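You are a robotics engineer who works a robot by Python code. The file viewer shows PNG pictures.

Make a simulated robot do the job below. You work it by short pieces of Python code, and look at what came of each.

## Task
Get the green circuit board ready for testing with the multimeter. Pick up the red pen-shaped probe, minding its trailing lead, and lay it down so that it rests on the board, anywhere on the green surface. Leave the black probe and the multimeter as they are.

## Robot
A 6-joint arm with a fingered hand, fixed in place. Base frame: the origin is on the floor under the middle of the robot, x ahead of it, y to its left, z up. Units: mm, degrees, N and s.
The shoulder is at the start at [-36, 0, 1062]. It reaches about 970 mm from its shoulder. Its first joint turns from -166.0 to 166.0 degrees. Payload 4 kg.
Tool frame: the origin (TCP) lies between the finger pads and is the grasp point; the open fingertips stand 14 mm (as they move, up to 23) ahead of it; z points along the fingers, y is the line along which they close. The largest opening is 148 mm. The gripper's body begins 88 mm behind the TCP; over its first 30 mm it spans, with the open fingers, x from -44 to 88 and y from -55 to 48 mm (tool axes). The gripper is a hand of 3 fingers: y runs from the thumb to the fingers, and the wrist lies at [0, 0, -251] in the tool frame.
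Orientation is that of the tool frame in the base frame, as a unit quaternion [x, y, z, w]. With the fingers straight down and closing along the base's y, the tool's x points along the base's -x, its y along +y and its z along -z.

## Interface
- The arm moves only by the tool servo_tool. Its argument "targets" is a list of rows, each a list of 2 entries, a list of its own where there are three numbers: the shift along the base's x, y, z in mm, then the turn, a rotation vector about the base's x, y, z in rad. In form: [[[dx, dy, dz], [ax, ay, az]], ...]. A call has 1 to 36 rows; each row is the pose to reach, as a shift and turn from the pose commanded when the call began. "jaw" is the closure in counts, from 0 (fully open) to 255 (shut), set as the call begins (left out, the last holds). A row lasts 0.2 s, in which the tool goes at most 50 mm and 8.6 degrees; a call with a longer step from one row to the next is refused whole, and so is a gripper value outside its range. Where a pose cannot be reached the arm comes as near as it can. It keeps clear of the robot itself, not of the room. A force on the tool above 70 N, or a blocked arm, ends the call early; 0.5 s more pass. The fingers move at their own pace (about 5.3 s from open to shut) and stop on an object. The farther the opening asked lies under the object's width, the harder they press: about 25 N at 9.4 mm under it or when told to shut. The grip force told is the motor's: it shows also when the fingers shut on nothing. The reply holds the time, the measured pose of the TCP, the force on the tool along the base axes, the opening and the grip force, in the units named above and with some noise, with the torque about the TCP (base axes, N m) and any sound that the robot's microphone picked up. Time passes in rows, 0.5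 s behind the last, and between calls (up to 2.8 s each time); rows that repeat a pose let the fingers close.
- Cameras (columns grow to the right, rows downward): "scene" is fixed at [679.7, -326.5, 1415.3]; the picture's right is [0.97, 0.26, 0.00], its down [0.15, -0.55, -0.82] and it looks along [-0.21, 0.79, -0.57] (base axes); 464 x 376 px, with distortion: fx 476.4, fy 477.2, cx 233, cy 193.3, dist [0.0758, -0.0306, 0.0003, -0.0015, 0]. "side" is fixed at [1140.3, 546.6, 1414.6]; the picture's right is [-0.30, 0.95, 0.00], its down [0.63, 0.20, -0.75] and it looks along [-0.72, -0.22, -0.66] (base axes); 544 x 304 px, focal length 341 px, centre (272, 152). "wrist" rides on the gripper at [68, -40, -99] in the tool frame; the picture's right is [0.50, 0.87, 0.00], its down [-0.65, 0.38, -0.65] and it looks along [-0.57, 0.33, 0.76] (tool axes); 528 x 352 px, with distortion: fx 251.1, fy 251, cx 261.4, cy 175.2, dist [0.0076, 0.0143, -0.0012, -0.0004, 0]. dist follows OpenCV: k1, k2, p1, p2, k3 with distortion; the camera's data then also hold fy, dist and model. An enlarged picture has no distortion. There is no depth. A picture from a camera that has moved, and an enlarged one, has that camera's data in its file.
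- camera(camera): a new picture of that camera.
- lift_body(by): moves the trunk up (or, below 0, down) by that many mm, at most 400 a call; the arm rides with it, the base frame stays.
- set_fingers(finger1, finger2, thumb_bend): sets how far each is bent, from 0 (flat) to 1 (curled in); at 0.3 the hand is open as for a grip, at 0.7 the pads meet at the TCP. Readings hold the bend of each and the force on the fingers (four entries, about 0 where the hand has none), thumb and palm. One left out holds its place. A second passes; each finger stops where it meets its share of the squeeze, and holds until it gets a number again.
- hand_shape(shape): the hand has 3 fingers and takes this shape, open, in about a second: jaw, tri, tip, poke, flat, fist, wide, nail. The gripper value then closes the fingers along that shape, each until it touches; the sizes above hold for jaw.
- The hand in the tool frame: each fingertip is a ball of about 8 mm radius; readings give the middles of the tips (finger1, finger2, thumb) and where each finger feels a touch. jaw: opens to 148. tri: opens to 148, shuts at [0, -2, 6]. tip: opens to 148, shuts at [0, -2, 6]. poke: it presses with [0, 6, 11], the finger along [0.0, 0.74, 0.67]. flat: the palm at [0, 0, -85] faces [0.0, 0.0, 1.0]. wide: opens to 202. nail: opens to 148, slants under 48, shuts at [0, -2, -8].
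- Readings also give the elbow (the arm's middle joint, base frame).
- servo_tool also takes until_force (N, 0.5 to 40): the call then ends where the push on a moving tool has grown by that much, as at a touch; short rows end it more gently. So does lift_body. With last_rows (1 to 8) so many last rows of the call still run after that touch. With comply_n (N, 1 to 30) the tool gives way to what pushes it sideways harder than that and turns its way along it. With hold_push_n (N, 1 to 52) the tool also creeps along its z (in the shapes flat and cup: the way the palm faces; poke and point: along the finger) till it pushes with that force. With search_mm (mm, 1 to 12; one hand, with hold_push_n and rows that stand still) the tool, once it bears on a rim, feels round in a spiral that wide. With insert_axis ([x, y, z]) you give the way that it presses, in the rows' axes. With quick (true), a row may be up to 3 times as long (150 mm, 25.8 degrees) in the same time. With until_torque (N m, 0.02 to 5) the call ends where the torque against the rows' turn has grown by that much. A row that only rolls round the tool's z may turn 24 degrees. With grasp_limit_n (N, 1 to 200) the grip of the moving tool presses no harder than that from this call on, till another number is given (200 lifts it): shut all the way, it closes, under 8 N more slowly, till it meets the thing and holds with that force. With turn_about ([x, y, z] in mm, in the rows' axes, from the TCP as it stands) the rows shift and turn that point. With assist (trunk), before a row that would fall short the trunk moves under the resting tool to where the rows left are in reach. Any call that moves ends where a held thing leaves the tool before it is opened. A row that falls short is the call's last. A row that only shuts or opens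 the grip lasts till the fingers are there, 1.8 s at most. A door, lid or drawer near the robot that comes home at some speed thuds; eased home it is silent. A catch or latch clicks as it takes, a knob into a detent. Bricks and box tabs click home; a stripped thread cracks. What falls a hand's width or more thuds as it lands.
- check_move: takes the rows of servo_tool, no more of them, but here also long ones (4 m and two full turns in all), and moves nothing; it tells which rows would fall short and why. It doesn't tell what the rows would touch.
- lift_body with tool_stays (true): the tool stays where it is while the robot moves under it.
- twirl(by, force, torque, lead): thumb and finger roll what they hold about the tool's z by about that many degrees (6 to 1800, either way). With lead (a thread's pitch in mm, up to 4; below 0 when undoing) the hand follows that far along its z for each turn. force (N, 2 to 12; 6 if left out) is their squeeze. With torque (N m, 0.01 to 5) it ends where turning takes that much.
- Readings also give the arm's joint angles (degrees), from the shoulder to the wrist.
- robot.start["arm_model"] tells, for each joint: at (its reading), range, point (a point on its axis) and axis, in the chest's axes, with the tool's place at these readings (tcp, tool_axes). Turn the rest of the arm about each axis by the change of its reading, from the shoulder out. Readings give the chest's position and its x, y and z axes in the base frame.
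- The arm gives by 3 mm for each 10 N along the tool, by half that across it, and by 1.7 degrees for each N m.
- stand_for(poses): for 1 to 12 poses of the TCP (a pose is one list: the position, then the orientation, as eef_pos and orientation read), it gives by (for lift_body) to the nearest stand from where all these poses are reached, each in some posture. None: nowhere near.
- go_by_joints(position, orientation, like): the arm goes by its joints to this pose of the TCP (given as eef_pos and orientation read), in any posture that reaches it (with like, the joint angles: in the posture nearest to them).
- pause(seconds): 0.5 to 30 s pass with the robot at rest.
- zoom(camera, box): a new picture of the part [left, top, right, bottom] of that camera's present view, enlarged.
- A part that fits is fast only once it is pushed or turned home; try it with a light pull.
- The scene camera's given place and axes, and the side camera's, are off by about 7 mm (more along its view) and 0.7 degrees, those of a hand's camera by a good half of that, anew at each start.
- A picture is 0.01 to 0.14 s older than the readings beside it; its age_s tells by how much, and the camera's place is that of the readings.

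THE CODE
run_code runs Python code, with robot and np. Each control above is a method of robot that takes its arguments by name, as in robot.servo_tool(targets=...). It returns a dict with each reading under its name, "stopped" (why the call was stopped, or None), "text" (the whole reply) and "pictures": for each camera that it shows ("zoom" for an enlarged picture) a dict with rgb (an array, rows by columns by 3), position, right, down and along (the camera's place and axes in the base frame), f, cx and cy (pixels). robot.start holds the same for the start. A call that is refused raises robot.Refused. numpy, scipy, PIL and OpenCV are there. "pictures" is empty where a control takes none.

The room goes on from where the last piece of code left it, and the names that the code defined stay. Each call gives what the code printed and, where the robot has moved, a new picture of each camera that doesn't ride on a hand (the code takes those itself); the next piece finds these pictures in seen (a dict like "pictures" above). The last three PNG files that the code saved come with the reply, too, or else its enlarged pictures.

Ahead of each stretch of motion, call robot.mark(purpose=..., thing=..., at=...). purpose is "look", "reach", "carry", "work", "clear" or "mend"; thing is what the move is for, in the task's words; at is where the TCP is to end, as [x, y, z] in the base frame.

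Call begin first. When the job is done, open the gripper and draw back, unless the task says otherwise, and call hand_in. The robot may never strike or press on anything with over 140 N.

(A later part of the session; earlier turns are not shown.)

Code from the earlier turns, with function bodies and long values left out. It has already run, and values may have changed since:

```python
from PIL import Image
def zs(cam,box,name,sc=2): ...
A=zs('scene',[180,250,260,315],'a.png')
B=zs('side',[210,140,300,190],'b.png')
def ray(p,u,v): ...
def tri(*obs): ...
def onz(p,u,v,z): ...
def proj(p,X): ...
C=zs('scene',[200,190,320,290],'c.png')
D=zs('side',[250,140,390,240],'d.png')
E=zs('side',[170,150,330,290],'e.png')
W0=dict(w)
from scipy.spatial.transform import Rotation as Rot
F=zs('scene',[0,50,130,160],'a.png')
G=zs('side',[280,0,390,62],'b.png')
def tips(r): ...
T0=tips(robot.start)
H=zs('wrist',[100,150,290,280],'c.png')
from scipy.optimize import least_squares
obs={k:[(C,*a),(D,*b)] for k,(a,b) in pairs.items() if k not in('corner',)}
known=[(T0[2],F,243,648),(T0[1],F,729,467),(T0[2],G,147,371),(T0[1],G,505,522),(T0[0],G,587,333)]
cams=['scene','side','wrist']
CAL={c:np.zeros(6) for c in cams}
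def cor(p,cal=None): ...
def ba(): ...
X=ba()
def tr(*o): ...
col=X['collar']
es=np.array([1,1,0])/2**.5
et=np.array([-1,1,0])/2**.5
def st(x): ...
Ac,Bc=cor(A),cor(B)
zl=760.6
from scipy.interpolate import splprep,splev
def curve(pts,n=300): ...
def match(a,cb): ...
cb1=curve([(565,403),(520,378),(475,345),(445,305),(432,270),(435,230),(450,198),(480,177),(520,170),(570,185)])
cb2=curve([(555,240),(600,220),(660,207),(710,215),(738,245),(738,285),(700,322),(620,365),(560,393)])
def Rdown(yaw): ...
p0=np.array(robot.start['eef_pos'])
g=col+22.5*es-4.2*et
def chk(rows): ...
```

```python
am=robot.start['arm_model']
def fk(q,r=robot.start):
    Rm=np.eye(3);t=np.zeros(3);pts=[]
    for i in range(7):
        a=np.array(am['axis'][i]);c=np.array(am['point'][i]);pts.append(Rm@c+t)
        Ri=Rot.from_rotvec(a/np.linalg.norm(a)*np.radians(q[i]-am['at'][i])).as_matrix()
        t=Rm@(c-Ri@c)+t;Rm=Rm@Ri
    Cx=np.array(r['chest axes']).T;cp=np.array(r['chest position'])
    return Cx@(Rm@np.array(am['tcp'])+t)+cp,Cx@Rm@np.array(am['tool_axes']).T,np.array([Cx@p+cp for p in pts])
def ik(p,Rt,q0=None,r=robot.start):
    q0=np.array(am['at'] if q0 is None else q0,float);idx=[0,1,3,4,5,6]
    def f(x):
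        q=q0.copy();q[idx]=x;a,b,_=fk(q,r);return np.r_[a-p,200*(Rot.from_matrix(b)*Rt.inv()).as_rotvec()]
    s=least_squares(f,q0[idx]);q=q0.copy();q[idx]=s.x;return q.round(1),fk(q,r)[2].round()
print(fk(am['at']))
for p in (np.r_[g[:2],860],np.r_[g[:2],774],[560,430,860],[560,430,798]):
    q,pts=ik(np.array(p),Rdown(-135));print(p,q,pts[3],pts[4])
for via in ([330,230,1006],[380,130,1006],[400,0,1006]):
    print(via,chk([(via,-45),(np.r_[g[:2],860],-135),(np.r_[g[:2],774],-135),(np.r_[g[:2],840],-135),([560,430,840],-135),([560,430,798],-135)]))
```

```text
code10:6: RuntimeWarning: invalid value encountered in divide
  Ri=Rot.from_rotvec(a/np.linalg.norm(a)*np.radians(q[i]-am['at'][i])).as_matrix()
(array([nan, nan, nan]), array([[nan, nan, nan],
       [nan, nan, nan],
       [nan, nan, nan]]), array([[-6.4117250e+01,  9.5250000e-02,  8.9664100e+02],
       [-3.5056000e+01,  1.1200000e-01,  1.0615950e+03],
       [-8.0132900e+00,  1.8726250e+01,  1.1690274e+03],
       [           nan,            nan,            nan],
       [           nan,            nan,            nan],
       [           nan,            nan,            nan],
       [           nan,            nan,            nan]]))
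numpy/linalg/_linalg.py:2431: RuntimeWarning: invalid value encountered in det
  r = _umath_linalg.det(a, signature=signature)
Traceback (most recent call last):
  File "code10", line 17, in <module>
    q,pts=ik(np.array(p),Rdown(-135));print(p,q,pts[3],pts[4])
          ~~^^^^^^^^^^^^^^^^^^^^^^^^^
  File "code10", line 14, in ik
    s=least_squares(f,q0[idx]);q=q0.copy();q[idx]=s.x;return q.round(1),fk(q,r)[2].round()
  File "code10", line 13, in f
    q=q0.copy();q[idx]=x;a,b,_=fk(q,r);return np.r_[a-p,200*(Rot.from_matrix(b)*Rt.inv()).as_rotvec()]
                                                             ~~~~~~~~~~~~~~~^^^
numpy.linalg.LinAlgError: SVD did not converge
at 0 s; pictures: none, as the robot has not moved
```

```python
def fk(q,r=robot.start):
    Rm=np.eye(3);t=np.zeros(3);pts=[]
    for i in range(7):
        a=np.array(am['axis'][i]);c=np.array(am['point'][i]);pts.append(Rm@c+t)
        if i==2: continue
        Ri=Rot.from_rotvec(a/np.linalg.norm(a)*np.radians(q[i]-am['at'][i])).as_matrix()
        t=Rm@(c-Ri@c)+t;Rm=Rm@Ri
    Cx=np.array(r['chest axes']).T;cp=np.array(r['chest position'])
    return Cx@(Rm@np.array(am['tcp'])+t)+cp,Cx@Rm@np.array(am['tool_axes']).T,np.array([Cx@p+cp for p in pts])
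print(fk(am['at']))
for p in (np.r_[g[:2],860],np.r_[g[:2],774],[560,430,860],[560,430,798]):
    q,pts=ik(np.array(p),Rdown(-135));print(p,q,pts[3],pts[4])
for via in ([330,230,1006],[380,130,1006],[400,0,1006]):
    print(via,chk([(via,-45),(np.r_[g[:2],860],-135),(np.r_[g[:2],774],-135),(np.r_[g[:2],840],-135),([560,430,840],-135),([560,430,798],-135)]))
```

```text
(array([ 170.0133 ,  391.89482, 1006.95904]), array([[-9.9995052e-01, -6.9544000e-04,  9.8480000e-05],
       [-7.1128000e-04,  9.9999988e-01, -2.9040000e-05],
       [-9.8480000e-05,  5.2050000e-05, -9.9995064e-01]]), array([[-6.41172500e+01,  9.52500000e-02,  8.96641000e+02],
       [-3.50560000e+01,  1.12000000e-01,  1.06159500e+03],
       [-8.01329000e+00,  1.87262500e+01,  1.16902740e+03],
       [ 6.83790600e+01,  9.65647000e+01,  1.41031882e+03],
       [ 1.09611320e+02,  2.02480880e+02,  1.38294288e+03],
       [ 1.70011690e+02,  3.91802110e+02,  1.25765341e+03],
       [ 1.69956270e+02,  3.91800050e+02,  1.18760286e+03]]))
[503.27975106 263.8400541  860.        ] [-26.8  38.2   0.   79.8  -5.6  53.2  74.8] [ 242.  118. 1287.] [ 340.  170. 1251.]
[503.27975106 263.8400541  774.        ] [-26.2  46.3   0.   80.   -6.2  44.9  75.3] [ 268.  131. 1243.] [ 360.  180. 1191.]
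[560, 430, 860] [-36.6  72.3   0.   12.1  -6.   85.9  81.5] [ 269.  220. 1087.] [ 362.  284. 1120.]
[560, 430, 798] [-36.1  77.1   0.   12.1  -5.9  81.3  81.5] [ 270.  220. 1055.] [ 364.  285. 1078.]
[330, 230, 1006] would fall short: row 5, 6 (row 5: the arm is stretched; short by 14.0 mm and 0.0 degrees; the last pose is in reach with the trunk moved by 100.0 mm; with assist the robot looks for a place from which the rows are in reach)
[380, 130, 1006] would fall short: row 5, 6 (row 5: the arm is stretched; short by 13.0 mm and 0.0 degrees; the last pose is in reach with the trunk moved by 100.0 mm; with assist the robot looks for a place from which the rows are in reach)
[400, 0, 1006] would fall short: row 5, 6 (row 5: the arm is stretched; short by 15.0 mm and 0.0 degrees; the last pose is in reach with the trunk moved by 100.0 mm; with assist the robot looks for a place from which the rows are in reach)
at 0 s; pictures: scene, side
```

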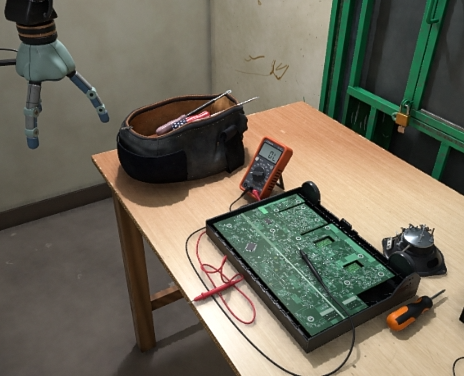

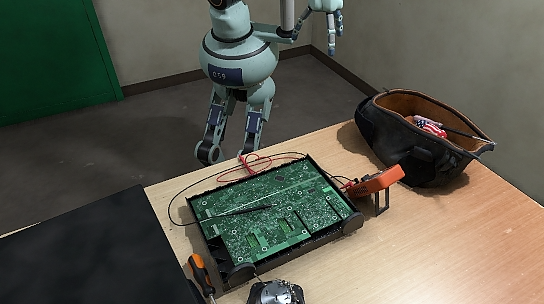

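```python
def ease(n):
    t=np.arange(1,n+1)/n;return t*t*(3-2*t)
def bez(ps,s):
    ps=[np.array(p,float) for p in ps]
    while len(ps)>1: ps=[a*(1-s)+b*s for a,b in zip(ps,ps[1:])]
    return ps[0]
def rows_for(ps,dyaw,n):
    return [[[float(a) for a in bez(ps,s)-np.array(ps[0])],[0,0,float(np.radians(dyaw)*s)]] for s in ease(n)]
hov=np.r_[g[:2],852]
for c in ([280,300,1006],[300,280,1006],[310,260,1006],[330,230,1006]):
    rows=rows_for([p0,c,[hov[0]-20,hov[1],950],hov],-135,25)
    print(c,robot.check_move(targets=rows)['text'].split('\n')[0])
Cc,Dc,Ec=cor(C),cor(D),cor(E)
c0=onz(Cc,106,258,784);c1=onz(Ec,287,226,784);c2=onz(Cc,740,30,784)
print(c0,c1,c2)
eu=(c1-c0)/np.linalg.norm(c1-c0);ev=np.array([-eu[1],eu[0],0]);print(eu,ev)
def uv(x): d=np.array(x)-c0;return np.array([d@eu,d@ev,x[2]]).round(1)
def xy(u,v,z): p=c0+u*eu+v*ev;p[2]=z;return p
for k,v in X.items():print(k,uv(v))
for u in (60,100,150):
  for v in (45,55,65):
    print(u,v,chk([([330,230,1006],-45),(hov,-135),(xy(u,v,840),-90),(xy(u,v,798),-90)])[:100])
```

```text
[280, 300, 1006] every row is in reach
[300, 280, 1006] every row is in reach
[310, 260, 1006] every row is in reach
[330, 230, 1006] every row is in reach
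[450.1 431.6 784. ] [683.1 198.4 784. ] [603.1 583.1 784. ]
[ 0.70680337 -0.70741007  0.        ] [0.70741007 0.70680337 0.        ]
screw1 [ 23.3  25.1 785.7]
screw2 [ 81.8  94.4 785.6]
screw3 [ 28.9 140.1 785.4]
screw4 [128.1 125.1 785.5]
screw5 [ 50.  196.7 785.2]
screw6 [ 27.6 200.8 785.1]
screw7 [100.5 195.6 785.3]
chip [102.3  28.7 786.3]
chip2 [ 52.6 102.3 786.2]
blacktip [148.8 105.6 790.4]
dot1 [151.8  53.5 785.3]
dot2 [179.3  35.3 784.7]
walltop [ -6.2 -13.  794.2]
bcollar [181.7  98.8 790.6]
tip [ 151.7 -137.9  765.8]
nose [ 152.2 -122.5  766.9]
collar [ 152.1 -103.5  766.9]
60 45 every row is in reach
60 55 every row is in reach
60 65 every row is in reach
100 45 every row is in reach
100 55 every row is in reach
100 65 would fall short: row 3, 4 (row 3: the arm is stretched; short by 5.0 mm and 1.0 degrees; the last p
150 45 every row is in reach
150 55 would fall short: row 3, 4 (row 3: the arm is stretched; short by 6.0 mm and 2.0 degrees; the last p
150 65 would fall short: row 3, 4 (row 3: the arm is stretched; short by 16.0 mm and 5.0 degrees; the last
at 0 s; pictures: scene, side
```

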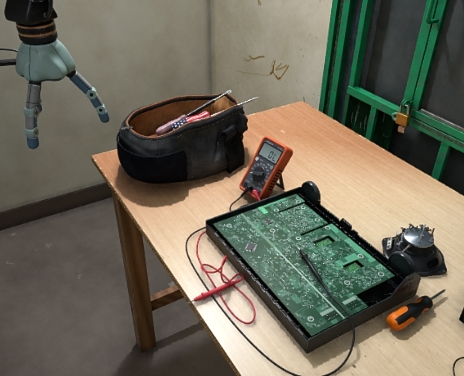

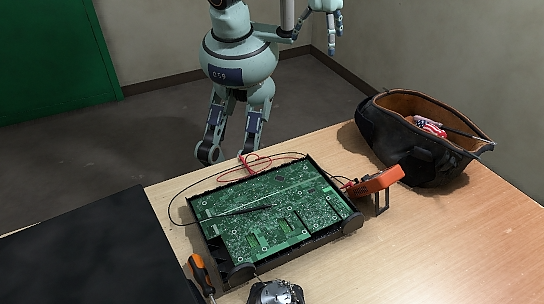

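```python
robot.mark(purpose='reach',thing='red probe',at=[float(g[0]),float(g[1]),774.0])
rows=rows_for([p0,[285,290,1006],[hov[0]-20,hov[1],950],hov],-135,25)
r=robot.servo_tool(targets=rows,jaw=186);cmd=hov.copy();yaw=-135
print(r['text'])
r1=r;T1=tips(r)
W1=dict(robot.camera(camera='wrist')['pictures']['wrist']);W1['sc']=2;W1['cam']='wrist'
Image.fromarray(W1['rgb']).resize((1056,704),Image.LANCZOS).save('w.png')
A1=zs('scene',[160,180,290,315],'a.png');A1['cam']='scene'
B1=zs('side',[195,95,315,180],'b.png');B1['cam']='side'
for t in T1: print(t.round(1),proj(cor(W1),t).round(1),proj(cor(A1),t).round(1),proj(cor(B1),t).round(1))
for k in('tip','nose','collar'):print(k,proj(cor(W1),X[k]).round(1))
```

```text
clock: 5.3
eef_pos: [503.7, 263.4, 853.2]
orientation: [0.923, 0.384, -0.002, 0.0]
force: [1.4, -0.6, -0.1]
ft_torque: [0.01, -0.04, -0.04]
grip_width: 40.4
grasp_force: 0.1
shape: jaw
bend: [0.59, 0.59, 0.59]
finger forces: [0.0, 0.0, 0.0, 0.0, 0.0, 0.0]
fingertips: [[24.6, 14.1, 5.9], [-24.3, 13.6, 6.6], [0.6, -28.9, 6.4]]
joint angles: [-26.7, 39.2, 0.0, 79.3, -5.5, 53.0, 74.6]
elbow: [242.0, 120.1, 1283.4]
joints allow a turn about the tool's z of: [90.0, -240.0]
trunk travel left (down, up): [-214.0, 103.0]
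chest position: [-64.6, 0.1, 1066.8]
chest axes: [[0.9848, 0.0, -0.1735], [0.0, 1.0, 0.0], [0.1735, 0.0, 0.9848]]
a.png {'f': 1350.4, 'cx': 254.5, 'cy': 37.5} (380, 464, 3)
b.png {'f': 1221.0, 'cx': 332.8, 'cy': 203.9} (304, 544, 3)
[531.  270.9 847.2] [620.2 268.5] [500.5 450.3] [442.7 385.9]
[496.2 236.6 846.7] [524.1 383.4] [357.4 508.8] [391.  310.2]
[483.6 284.2 846.8] [428.7 266. ] [363.2 396.2] [523.6 314.4]
tip [453. 288.]
nose [468.4 264.7]
collar [488.  230.3]
at 5 s; pictures: scene, side, w.png, a.png, b.png
```

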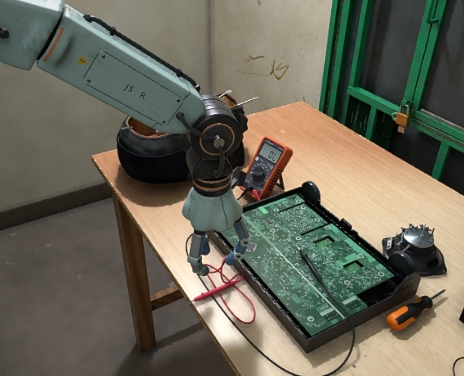

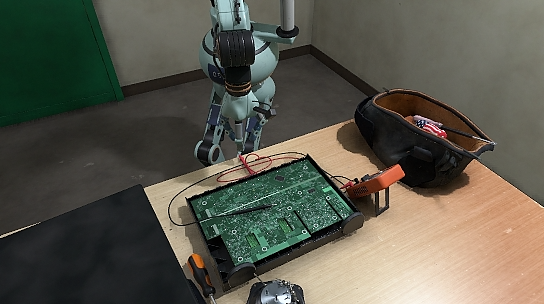

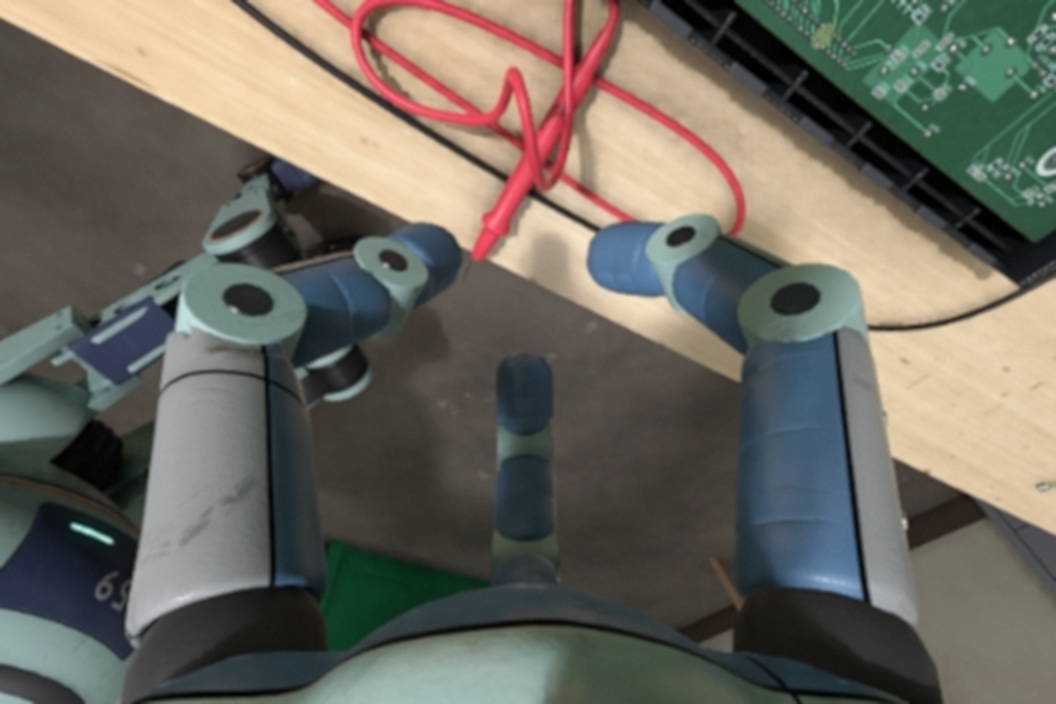

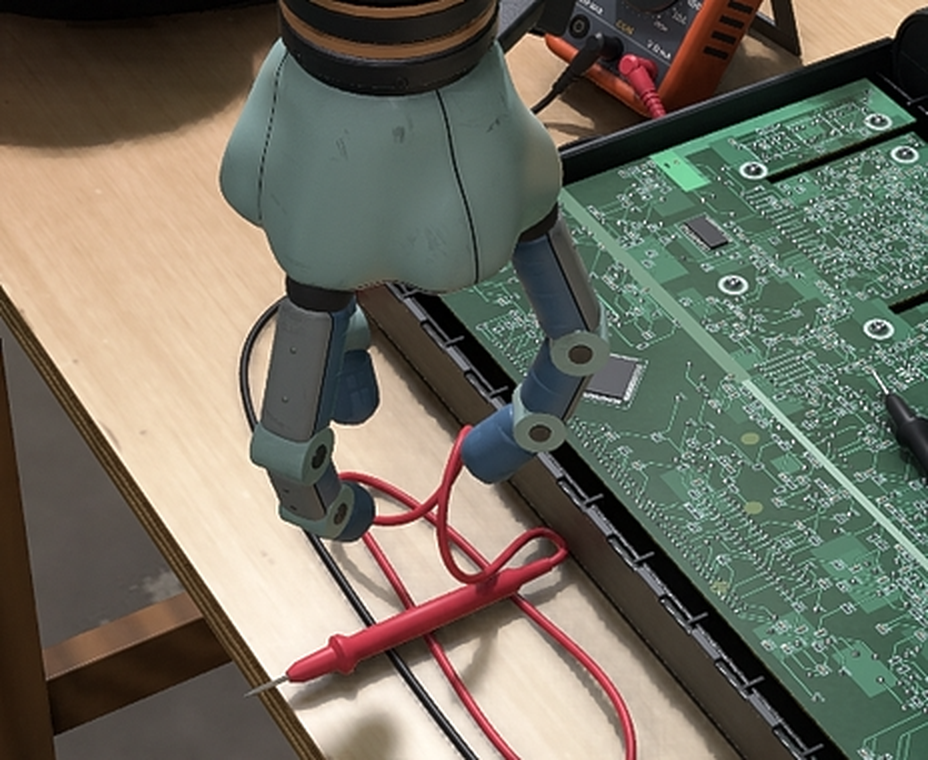

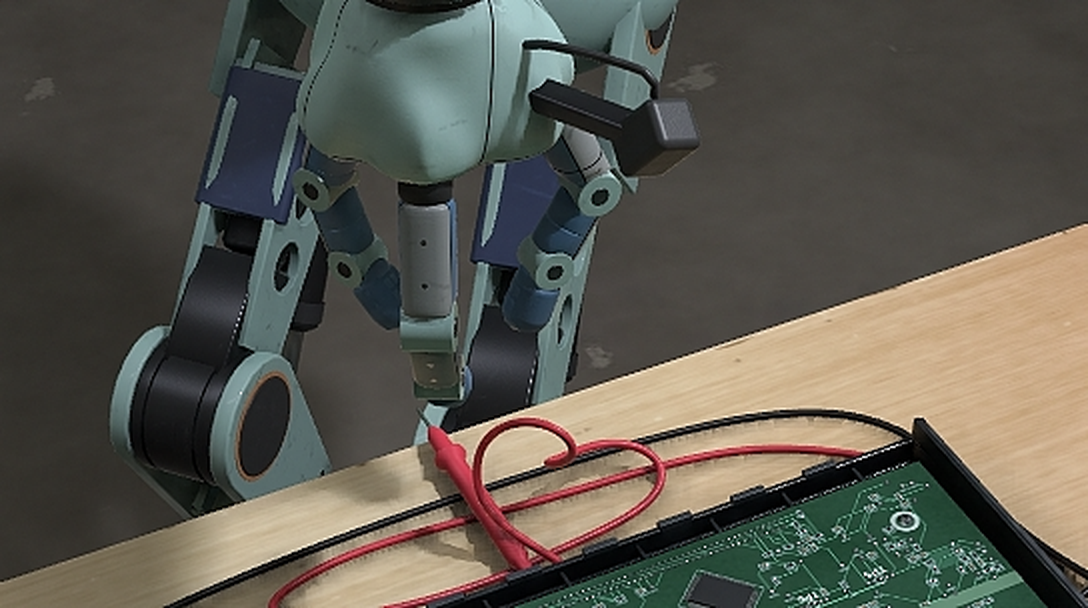

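```python
W2=zs('wrist',[150,0,390,160],'w.png');W2['cam']='wrist'
A2=zs('scene',[185,240,255,310],'a.png');A2['cam']='scene'
B2=zs('side',[215,125,285,175],'b.png');B2['cam']='side'
for t in T1: print(t.round(1),proj(cor(W2),t).round(1),proj(cor(A2),t).round(1),proj(cor(B2),t).round(1))
for k in('tip','nose','collar'):print(k,proj(cor(W2),X[k]).round(1))
print(W2['position'],W1['position'])
```

```text
w.png {'f': 553.9, 'cx': 245.0, 'cy': 385.1} (354, 528, 3)
a.png {'f': 2609.0, 'cx': 302.9, 'cy': -254.9} (380, 464, 3)
b.png {'f': 2075.6, 'cx': 405.8, 'cy': 164.2} (304, 544, 3)
[531.  270.9 847.2] [704.2 589.1] [588.8 214.7] [432.3 290.7]
[496.2 236.6 846.7] [492.2 842.5] [312.4 327.9] [344.4 162.1]
[483.6 284.2 846.8] [282.1 583.6] [323.6 110.2] [569.8 169.3]
tip [335.6 632. ]
nose [369.5 580.6]
collar [412.7 505. ]
[524.  341.6 950.8] [524.  341.6 950.8]
at 5 s; pictures: w.png, a.png, b.png
```

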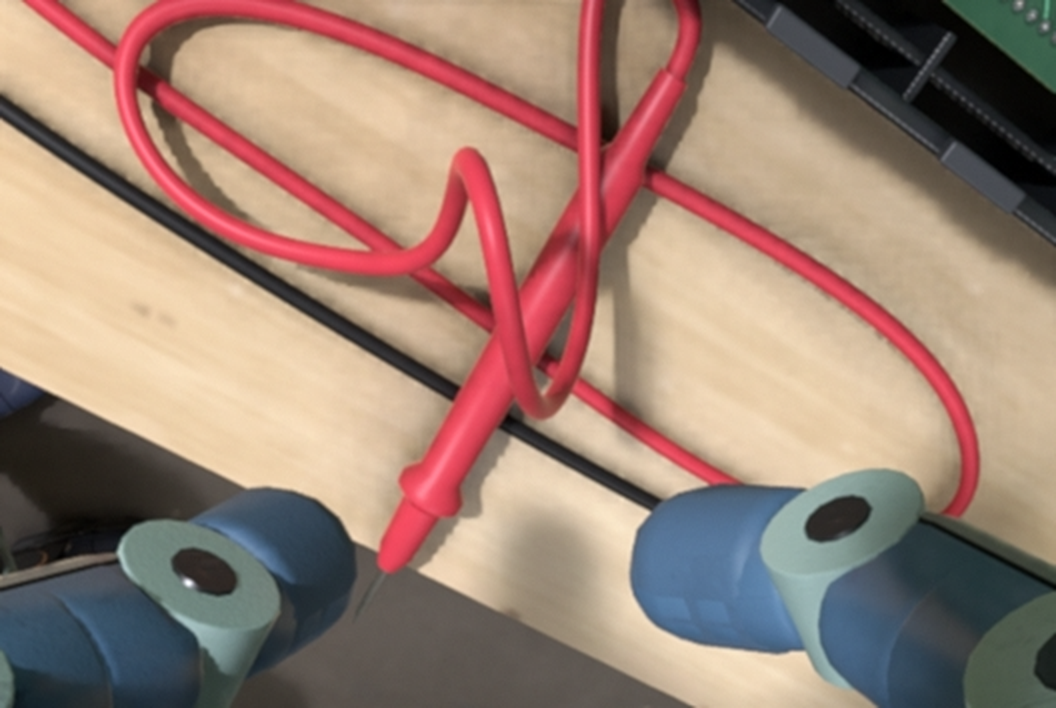

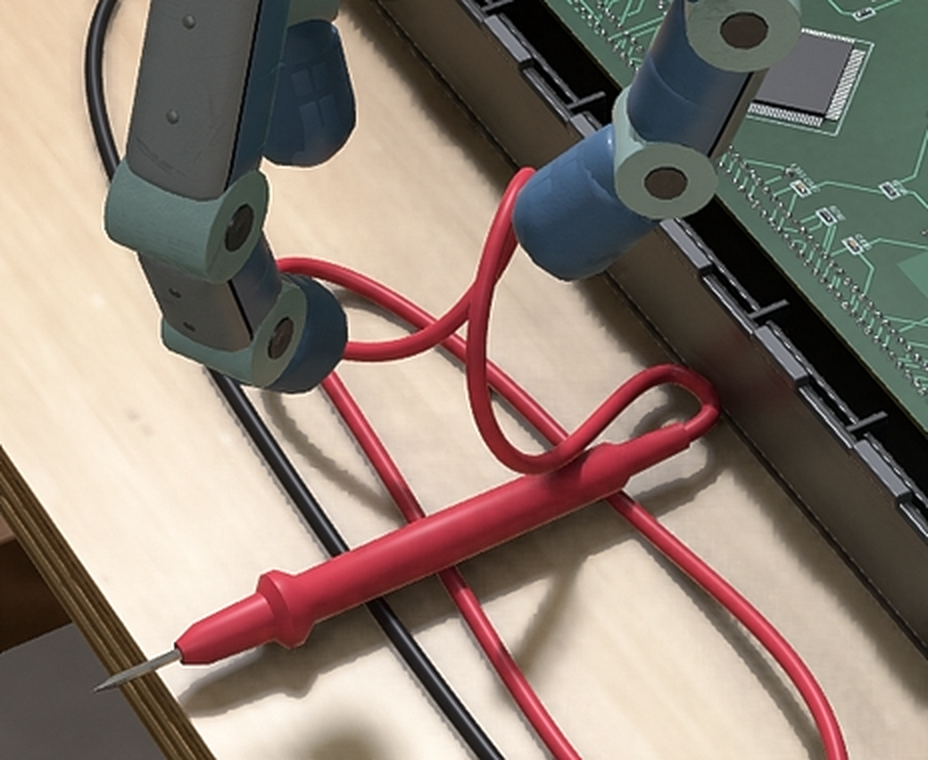

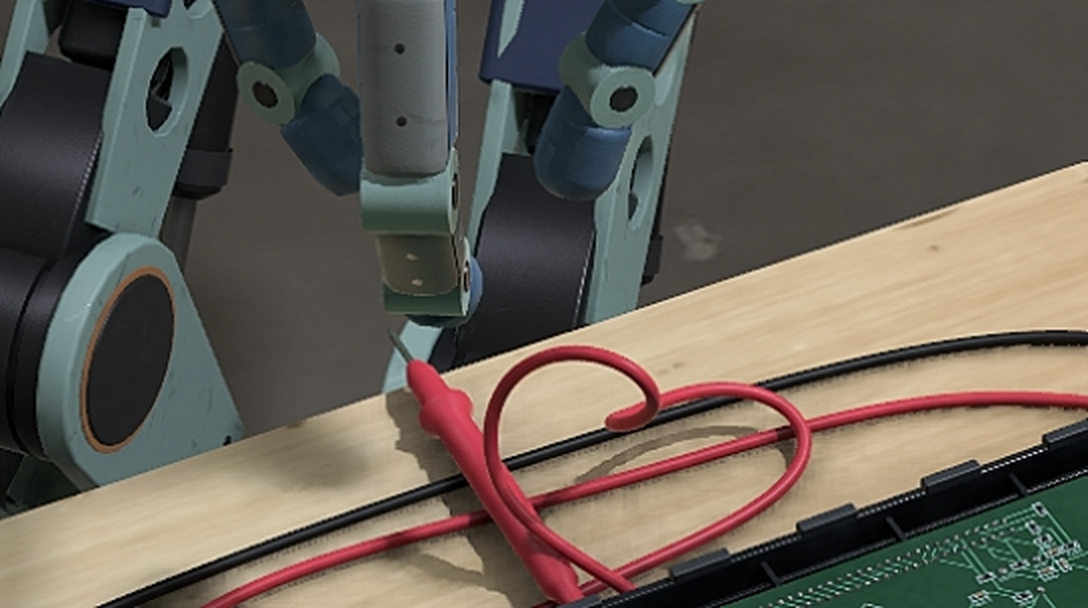

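```python
obs['tip'].append((W2,355,620));obs['nose'].append((W2,386,571));obs['collar'].append((W2,431,490))
obs['rear']=[(A,699,352),(W2,673,77)]
obs['bend']=[(A,625,383),(B,500,402),(W2,624,162)]
obs['dot3']=[(C,543,714),(B,363,553),(W1,824,37)]
known+=[(T1[0],A2,567,226),(T1[1],A2,295,340),(T1[2],A2,304,116),(T1[2],B2,574,162),(T1[0],B2,440,288),(T1[1],B2,347,156),
 (T1[0],W2,706,567),(T1[2],W2,281,562),(T1[1],W1,524,381),(T0[2],W0,197,158),(T0[0],W0,851,157),(T0[1],H,892,483)]
X=ba()
for k in('tip','nose','collar','bend','rear','dot1','dot2','dot3','screw1','screw2','chip','blacktip'):print(k,X[k])
for Xk,p,u,v in known:
    o,d=ray(cor(p),u,v);print(p['cam'],round(np.linalg.norm(np.cross(Xk-o,d)),1),end='; ')
col=X['collar'];es=X['rear']-X['nose'];es[2]=0;es/=np.linalg.norm(es);et=np.array([-es[1],es[0],0]);print('\n',np.degrees(np.arctan2(es[1],es[0])))
Ac,Bc,Wc=cor(A),cor(B),cor(W2)
def m2(p1,a,p2,cb):
    o1,d1=ray(p1,*a);best=None
    for b in cb:
        o2,d2=ray(p2,*b);n=np.cross(d1,d2);e=abs((o2-o1)@n)/np.linalg.norm(n)
        if best is None or e<best[0]:best=(e,b)
    return st(tri((p1,*a),(p2,*best[1]))[0]).tolist(),round(best[0],1)
zl=X['bend'][2]-6.3
for n,pts in {'black':[(200,237),(330,320),(440,385),(520,430),(640,497)],'red1':[(300,193),(470,308),(600,402),(700,468)],'red2':[(450,77),(560,130),(680,192),(800,263)]}.items():
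    print(n,[st(onz(Wc,*p,zl))[:2].tolist() for p in pts])
print('width',st(onz(Wc,445,420,col[2])),st(onz(Wc,486,444,col[2])),'collar',st(onz(Wc,402,474,col[2])),st(onz(Wc,459,510,col[2])))
ca=curve([(470,215),(430,248),(370,264),(300,254),(255,220),(250,190)])
for w_ in [(400,263),(330,258),(250,236),(170,185)]: print('loop',m2(Wc,w_,Ac,ca))
ca=curve([(680,288),(640,308),(600,345),(570,372),(535,385),(500,362),(485,330),(478,240),(495,150),(520,90)])
for w_ in [(592,50),(590,150),(587,280),(570,370),(542,408),(515,360),(495,240),(470,158)]: print('arch',m2(Wc,w_,Ac,ca))
```

```text
scene [ 4.7 -7.2  8.2] [-0.43  0.75 -0.15]
side [-0.5 -3.2 -3.1] [ 0.14 -0.08 -0.46]
wrist [-0.1  3.6 -7.9] [-0.54 -0.03  0.18]
cost 24.409189886938456
tip [463.4 227.2 766.6]
nose [474.3 237.6 767.9]
collar [487.8 251.6 767.7]
bend [533.  296.9 767.9]
rear [542.5 306.5 767.9]
dot1 [598.7 362.9 787.1]
dot2 [605.5 330.6 786.5]
dot3 [601.5 292.5 787.1]
screw1 [487.3 433.8 787. ]
screw2 [578.  441.5 787.5]
chip [546.  380.4 787.8]
blacktip [633.5 402.2 792.5]
scene 0.3; scene 1.1; side 1.0; side 1.0; side 0.6; scene 0.8; scene 1.1; scene 0.3; side 0.6; side 1.1; side 0.4; wrist 1.3; wrist 1.3; wrist 0.8; wrist 1.7; wrist 1.5; wrist 1.5; 
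 45.292536084247416
black [[18.9, 53.6], [17.3, 29.2], [16.5, 7.1], [16.4, -10.0], [16.1, -37.3]]
red1 [[33.4, 41.8], [31.2, 8.9], [28.3, -20.0], [26.9, -43.9]]
red2 [[59.8, 28.3], [62.1, 9.9], [64.2, -11.9], [65.4, -36.0]]
width [ 13.6   4.2 767.7] [ 13.3  -4.5 767.7] collar [3.000e-01 6.200e+00 7.677e+02] [ -0.9  -6.5 767.7]
loop ([39.6, 24.8, 787.2], np.float64(0.1))
loop ([33.0, 33.9, 780.6], np.float64(0.1))
loop ([28.2, 45.9, 775.9], np.float64(0.0))
loop ([28.0, 59.4, 773.1], np.float64(0.0))
arch ([74.2, 12.2, 768.5], np.float64(0.0))
arch ([63.6, 6.0, 771.9], np.float64(0.0))
arch ([49.0, -2.4, 777.9], np.float64(0.1))
arch ([38.9, -5.1, 788.5], np.float64(0.0))
arch ([46.1, 6.1, 830.1], np.float64(0.0))
arch ([40.1, 5.8, 801.3], np.float64(0.0))
arch ([46.2, 12.5, 774.7], np.float64(0.0))
arch ([51.7, 20.2, 762.2], np.float64(0.0))
at 5 s; pictures: none, as the robot has not moved
```

```python
ang={'t':-90,'1':30,'2':150};states=[robot.start,r1]
discs=[(0,'t',-1,F,(265,432),(263,569)),(0,'2',1,F,(640,307),(703,411)),(0,'t',-1,G,(201,213),(155,313)),(0,'2',1,G,(476,319),(480,446)),(0,'1',1,G,(599,180),(608,275)),
(0,'t',1,W0,(161,292),(176,167)),(0,'1',-1,W0,(898,289),(870,167)),
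(1,'2',-1,A2,(238,229),(281,337)),(1,'1',1,A2,(743,30),(665,183)),(1,'2',-1,B1,(309,190),(344,270)),(1,'t',1,B1,(599,197),(554,272)),(1,'t',1,W1,(247,299),(392,260)),(1,'1',-1,W1,(796,298),(681,236))]
balls=[(0,'t',F,243,648),(0,'2',F,729,467),(0,'t',G,147,371),(0,'2',G,505,522),(0,'1',G,587,333),(1,'1',A2,567,226),(1,'2',A2,295,340),(1,'t',A2,304,116),(1,'t',B2,574,162),(1,'1',W2,706,567),(1,'t',W2,281,562),(1,'2',W1,524,381),(0,'t',W0,197,158),(0,'1',W0,851,157),(0,'2',H,892,483)]
def hp(s,f,rho,z,w):
    a=np.radians(ang[f]);p=[rho*np.cos(a)-w*np.sin(a),rho*np.sin(a)+w*np.cos(a),z]
    return np.array(states[s]['eef_pos'])+Rot.from_quat(states[s]['orientation']).apply(p)
keys=list(obs)
def res(x):
    cal={c:x[6*i:6*i+6] for i,c in enumerate(cams)};h=x[18:32];r=[]
    for c in cams: r+=list(cal[c]/((.55 if c=='wrist' else 1)*np.array([5,5,8,.009,.009,.009])))
    def add(Xk,p,u,v,sg):
        o,d=ray(cor(p,cal),u,v);r.extend(np.cross(Xk-o,d)/sg)
    for k,Xk in zip(keys,x[32:].reshape(-1,3)):
        for p,u,v in obs[k]: add(Xk,p,u,v,.5)
    for s,f,sg,p,m,d in discs:
        add(hp(s,f,h[4*s],h[4*s+1],sg*h[8]),p,*m,.5);add(hp(s,f,h[4*s+2],h[4*s+3],sg*h[9]),p,*d,.5)
    for s,f,p,u,v in balls: add(hp(s,f,[82,28.1][s]+h[10+2*s],6+h[11+2*s],0),p,u,v,1.)
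    r+=list(h[10:14]/1.5)
    return np.array(r)
x0=np.r_[np.concatenate([CAL[c] for c in cams]),[68,-40,78,-12,52,-32,40,-6,9,8,0,0,0,0],np.array([X[k] for k in keys]).ravel()]
s_=least_squares(res,x0,x_scale=np.r_[np.tile([1,1,1,.002,.002,.002],3),np.ones(len(x0)-18)],max_nfev=15)
for i,c in enumerate(cams): CAL[c]=s_.x[6*i:6*i+6];print(c,CAL[c][:3].round(1),np.degrees(CAL[c][3:]).round(2))
print(s_.cost,s_.x[18:32].round(1))
X=dict(zip(keys,s_.x[32:].reshape(-1,3).round(1)))
for k in('tip','nose','collar','bend','rear','dot1','dot2','dot3','screw1','screw2','chip','blacktip'):print(k,X[k])
```

```text
scene [ 6.  -8.5  7.2] [-0.57  0.67 -0.12]
side [ 4.1  1.9 -3.8] [ 0.36 -0.34 -0.41]
wrist [-0.8  3.9 -8.4] [-0.35  0.17  0.19]
111.29651889827531 [ 66.2 -46.7  78.3 -14.7  55.6 -40.5  41.7  -8.9   8.9   7.7   0.5   0.2
   1.    1.8]
tip [463.4 227.1 765.2]
nose [474.2 237.6 766.3]
collar [487.8 251.6 766.1]
bend [533.2 297.2 766. ]
rear [542.7 306.8 766.1]
dot1 [598.9 363.8 784.8]
dot2 [605.7 331.4 784.3]
dot3 [602.1 292.9 785.5]
screw1 [487.3 434.6 784.9]
screw2 [578.2 442.5 785.1]
chip [546.  381.1 785.6]
blacktip [633.9 403.3 790.1]
at 5 s; pictures: none, as the robot has not moved
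```

```python
col=X['collar']
g=col+23.2*es-4.2*et;g[2]=772.3
robot.mark(purpose='reach',thing='red probe',at=[float(a) for a in g])
rows=rows_for([cmd,np.r_[g[:2],830],np.r_[g[:2],790],g],0,14)
r=robot.servo_tool(targets=rows,until_force=4);cmd=g.copy()
print(g,r['text'])
def views(sb=[180,245,260,320],db=[215,125,290,185],wb=[170,70,360,230]):
    global W3,A3,B3
    W3=zs('wrist',wb,'w.png');W3['cam']='wrist'
    A3=zs('scene',sb,'a.png');A3['cam']='scene'
    B3=zs('side',db,'b.png');B3['cam']='side'
views()
```

```text
[507.1058781  265.13377518 772.3       ] clock: 9.7
eef_pos: [507.2, 264.5, 775.0]
orientation: [0.923, 0.384, -0.002, 0.0]
force: [0.2, -0.7, 0.4]
ft_torque: [0.02, -0.02, 0.0]
grip_width: 40.3
grasp_force: 0.0
shape: jaw
bend: [0.59, 0.59, 0.59]
finger forces: [0.2, 0.0, 0.0, 0.1, 0.5, 0.0]
fingertips: [[24.0, 13.2, 5.0], [-24.3, 13.6, 6.6], [0.6, -28.9, 6.4]]
touch: [-, -, [2.3, -30.3, 14.6]]
joint angles: [-26.0, 47.0, 0.0, 78.4, -6.0, 46.0, 74.7]
elbow: [266.7, 132.2, 1237.3]
joints allow a turn about the tool's z of: [90.0, -240.0]
trunk travel left (down, up): [-214.0, 103.0]
chest position: [-64.7, 0.1, 1066.8]
chest axes: [[0.9848, 0.0, -0.1734], [0.0, 1.0, 0.0], [0.1734, 0.0, 0.9848]]
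stopped in row 14: the force on the tool changed by as much as was asked; the commanded pose now lies on the row's line, as far along as the tool got
w.png {'f': 556.8, 'cx': 255.9, 'cy': 232.5} (354, 528, 3)
a.png {'f': 2437.4, 'cx': 298.2, 'cy': -263.6} (380, 464, 3)
b.png {'f': 1729.7, 'cx': 370.8, 'cy': 136.8} (304, 544, 3)
at 10 s; pictures: scene, side, w.png, a.png, b.png
```

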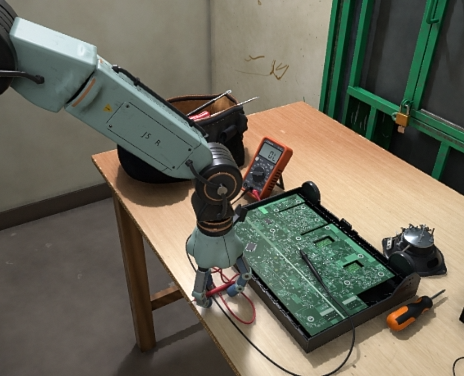

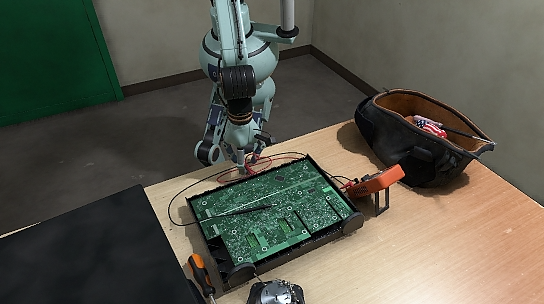

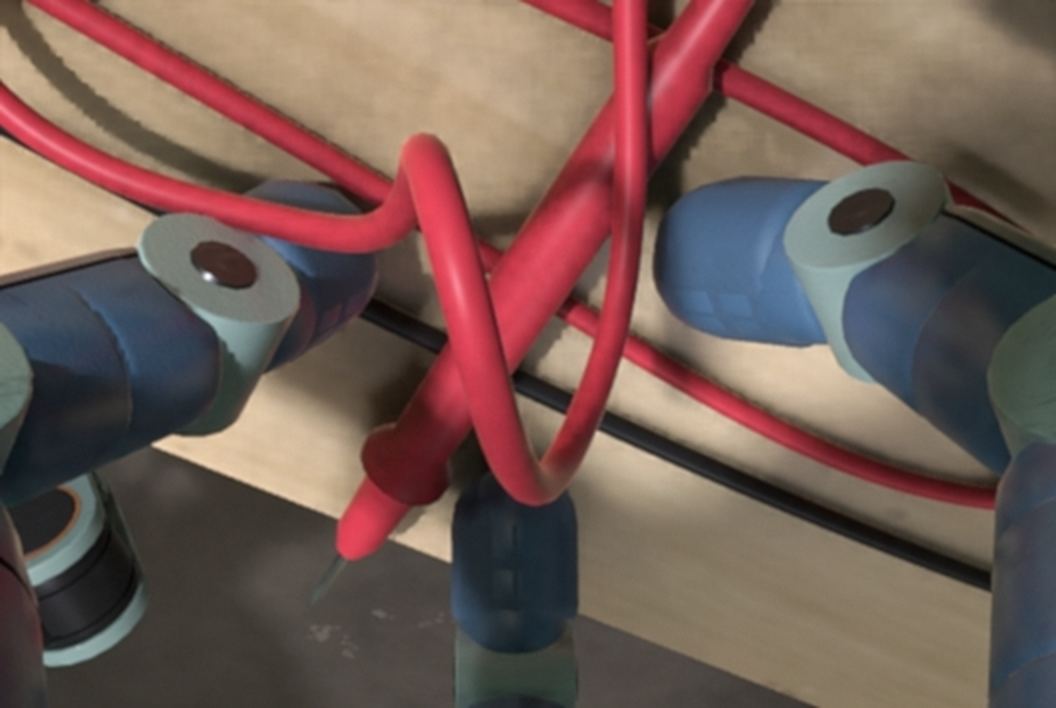

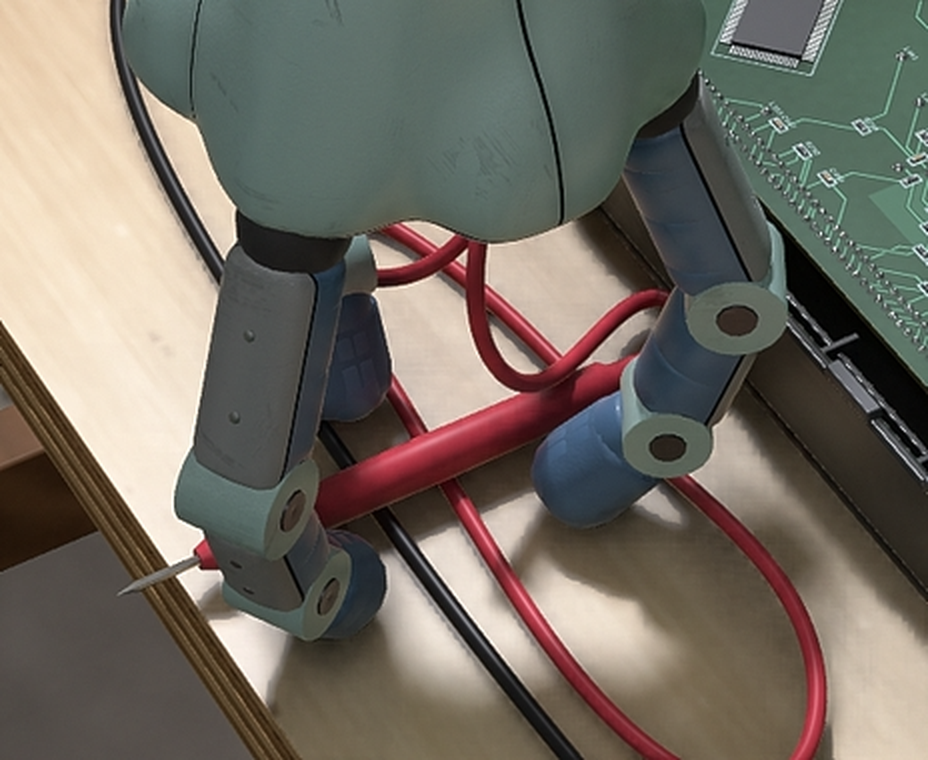

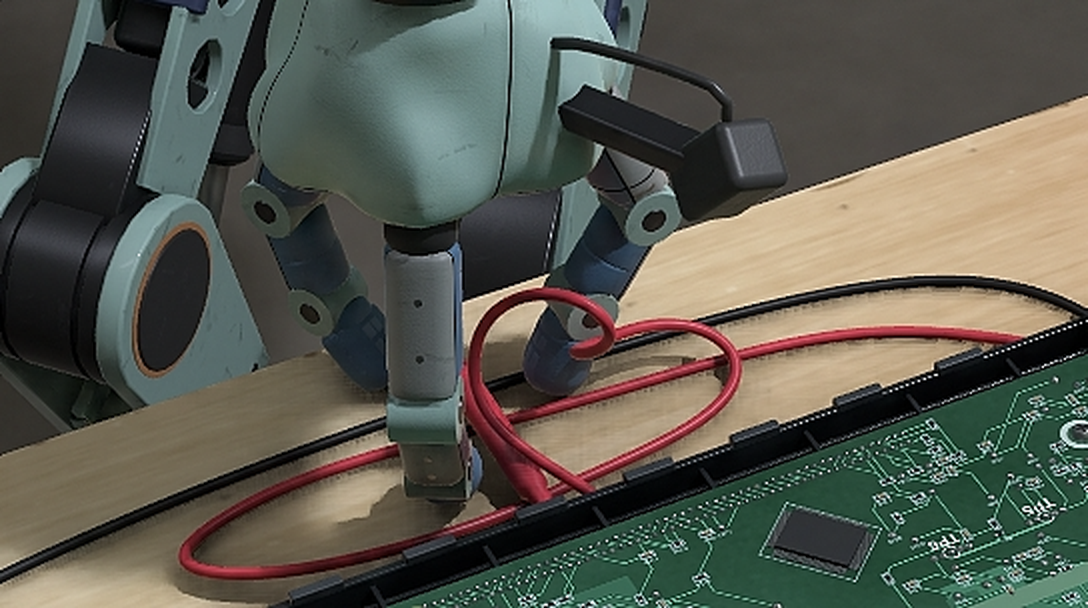

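```python
robot.mark(purpose='reach',thing='red probe',at=[507.2,264.5,775.0])
r=robot.servo_tool(targets=[[[0,0,0.3],[0,0,0]]]*5,jaw=255,grasp_limit_n=12)
print(r['text'])
views()
```

```text
clock: 13.0
eef_pos: [507.1, 265.4, 777.2]
orientation: [0.923, 0.384, -0.001, 0.0]
force: [0.9, -0.9, 3.8]
mean force: [0.29, -0.95, 3.29]
ft_torque: [-0.05, -0.02, 0.0]
grip_width: 2.0
grasp_force: 11.4
shape: jaw
bend: [0.7, 0.7, 0.67]
finger forces: [11.1, 10.3, 0.1, 0.0, 13.7, 0.0]
fingertips: [[4.8, 4.5, 7.4], [-4.5, 3.9, 6.9], [0.3, -15.2, 6.1]]
touch: [[3.4, 1.3, 8.5], [-3.2, 0.5, 8.3], [0.4, -10.2, 7.8]]
joint angles: [-26.1, 46.9, 0.0, 78.3, -6.0, 46.2, 74.8]
elbow: [271.8, 130.6, 1240.4]
joints allow a turn about the tool's z of: [90.0, -240.0]
trunk travel left (down, up): [-214.0, 103.0]
chest position: [-64.8, -0.1, 1066.8]
chest axes: [[0.9849, 0.0, -0.1733], [0.0, 1.0, 0.0002], [0.1733, -0.0002, 0.9849]]
w.png {'f': 556.8, 'cx': 255.9, 'cy': 232.5} (354, 528, 3)
a.png {'f': 2437.4, 'cx': 298.2, 'cy': -263.6} (380, 464, 3)
b.png {'f': 1729.7, 'cx': 370.8, 'cy': 136.8} (304, 544, 3)
at 14 s; pictures: scene, side, w.png, a.png, b.png
```

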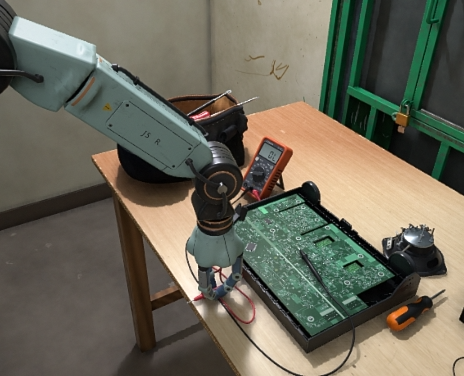

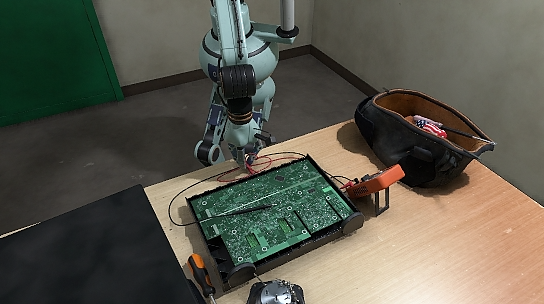

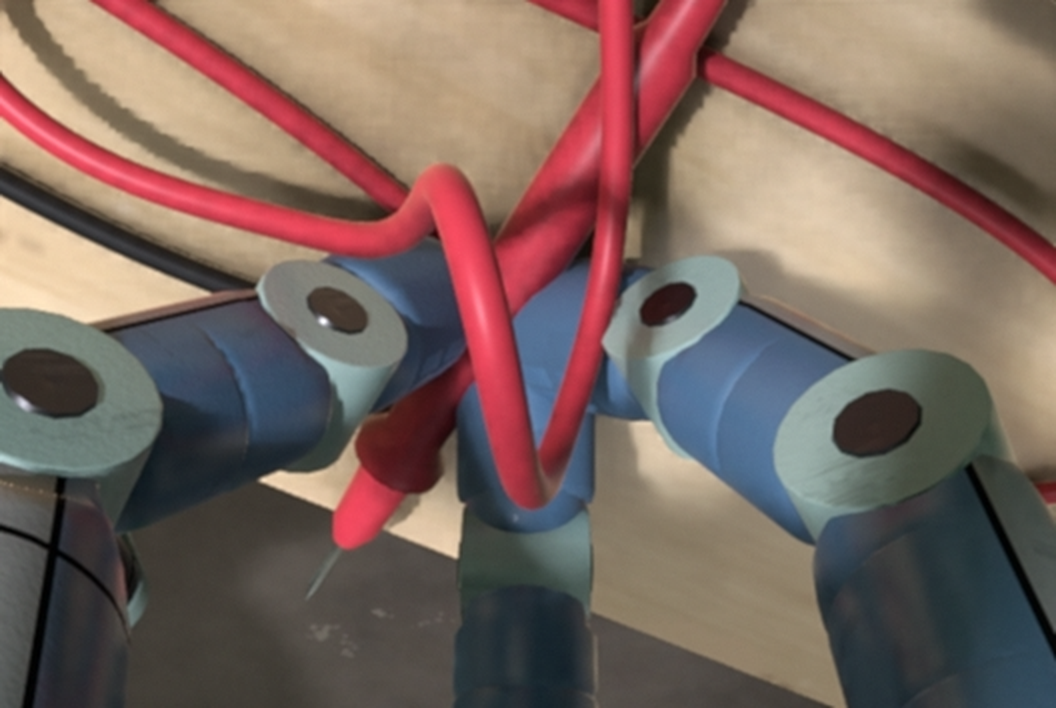

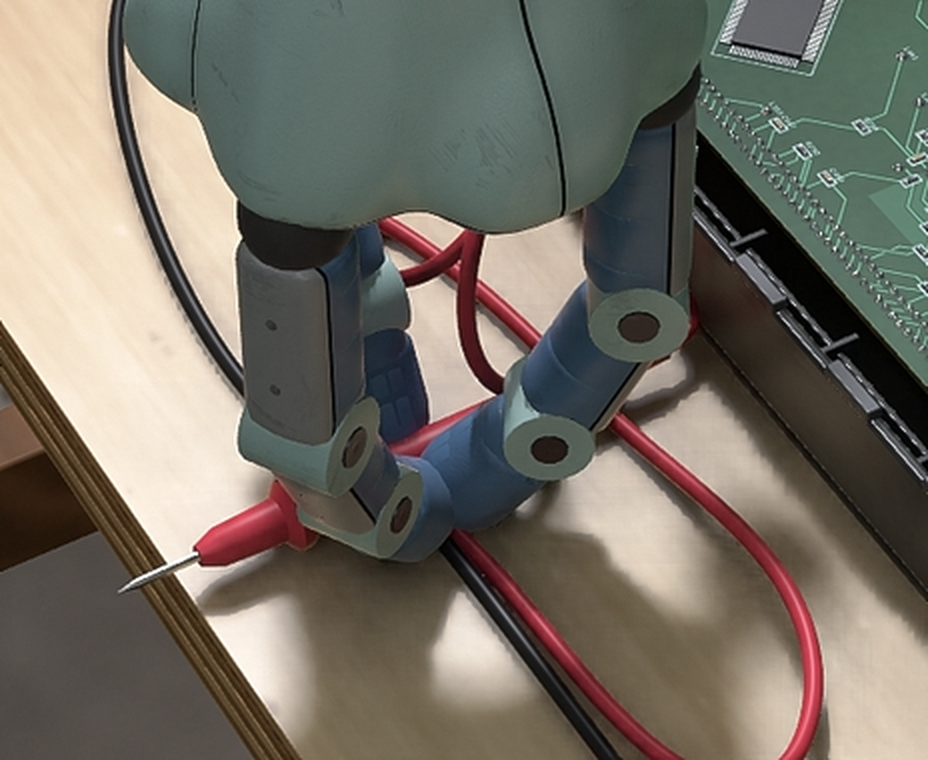

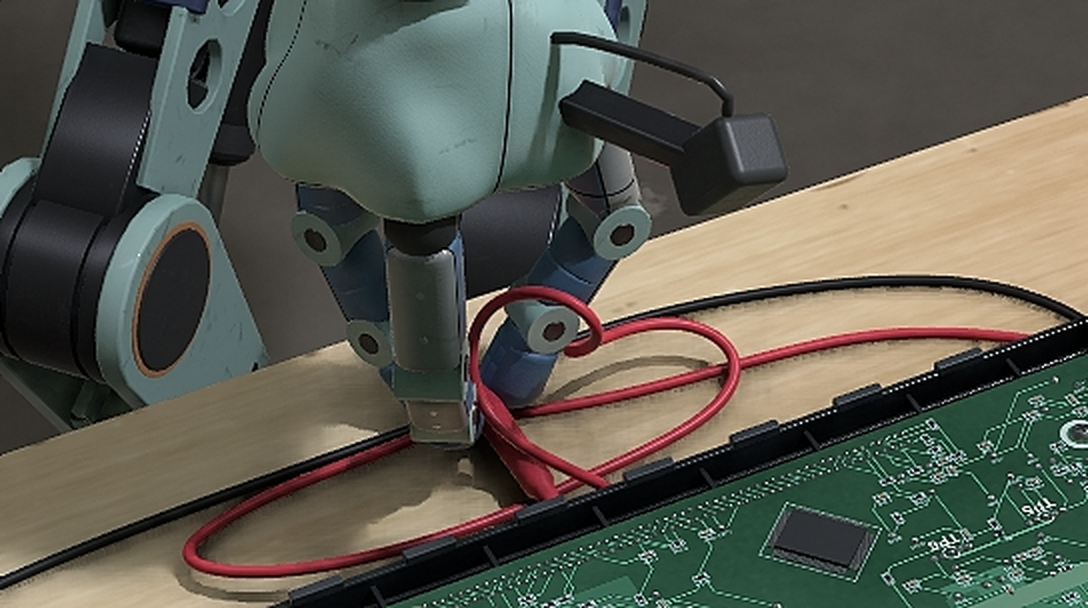

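```python
cmd=np.array([507.1,265.1,774.3])
robot.mark(purpose='carry',thing='red probe',at=[507.1,265.1,808.0])
r=robot.servo_tool(targets=[[[0,0,z],[0,0,0]] for z in (2,6,13,20,27,33)]);cmd[2]+=33
print(r['text'])
views(sb=[170,225,280,335],db=[200,115,310,195],wb=[130,0,400,230])
```

```text
clock: 15.2
eef_pos: [505.7, 265.3, 808.8]
orientation: [0.923, 0.384, -0.002, 0.0]
force: [0.2, -0.1, -0.5]
ft_torque: [-0.03, 0.0, 0.01]
grip_width: 1.0
grasp_force: 4.8
shape: jaw
bend: [0.7, 0.7, 0.67]
finger forces: [4.7, 4.7, 0.0, 0.1, 6.1, 0.1]
fingertips: [[5.9, 4.0, 6.4], [-5.1, 3.2, 8.4], [0.3, -15.4, 7.0]]
touch: [[3.3, 0.4, 8.4], [-2.8, 0.5, 8.6], [-0.1, -11.0, 8.2]]
joint angles: [-26.3, 43.7, 0.0, 78.7, -5.8, 49.0, 74.6]
elbow: [260.3, 127.6, 1258.1]
joints allow a turn about the tool's z of: [90.0, -240.0]
trunk travel left (down, up): [-214.0, 103.0]
chest position: [-64.6, 0.1, 1066.8]
chest axes: [[0.9848, 0.0, -0.1734], [0.0, 1.0, 0.0], [0.1734, 0.0, 0.9848]]
w.png {'f': 389.2, 'cx': 258.3, 'cy': 269.1} (354, 528, 3)
a.png {'f': 1663.8, 'cx': 259.6, 'cy': -110.5} (380, 464, 3)
b.png {'f': 1297.3, 'cx': 336.6, 'cy': 140.6} (304, 544, 3)
at 15 s; pictures: scene, side, w.png, a.png, b.png
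```

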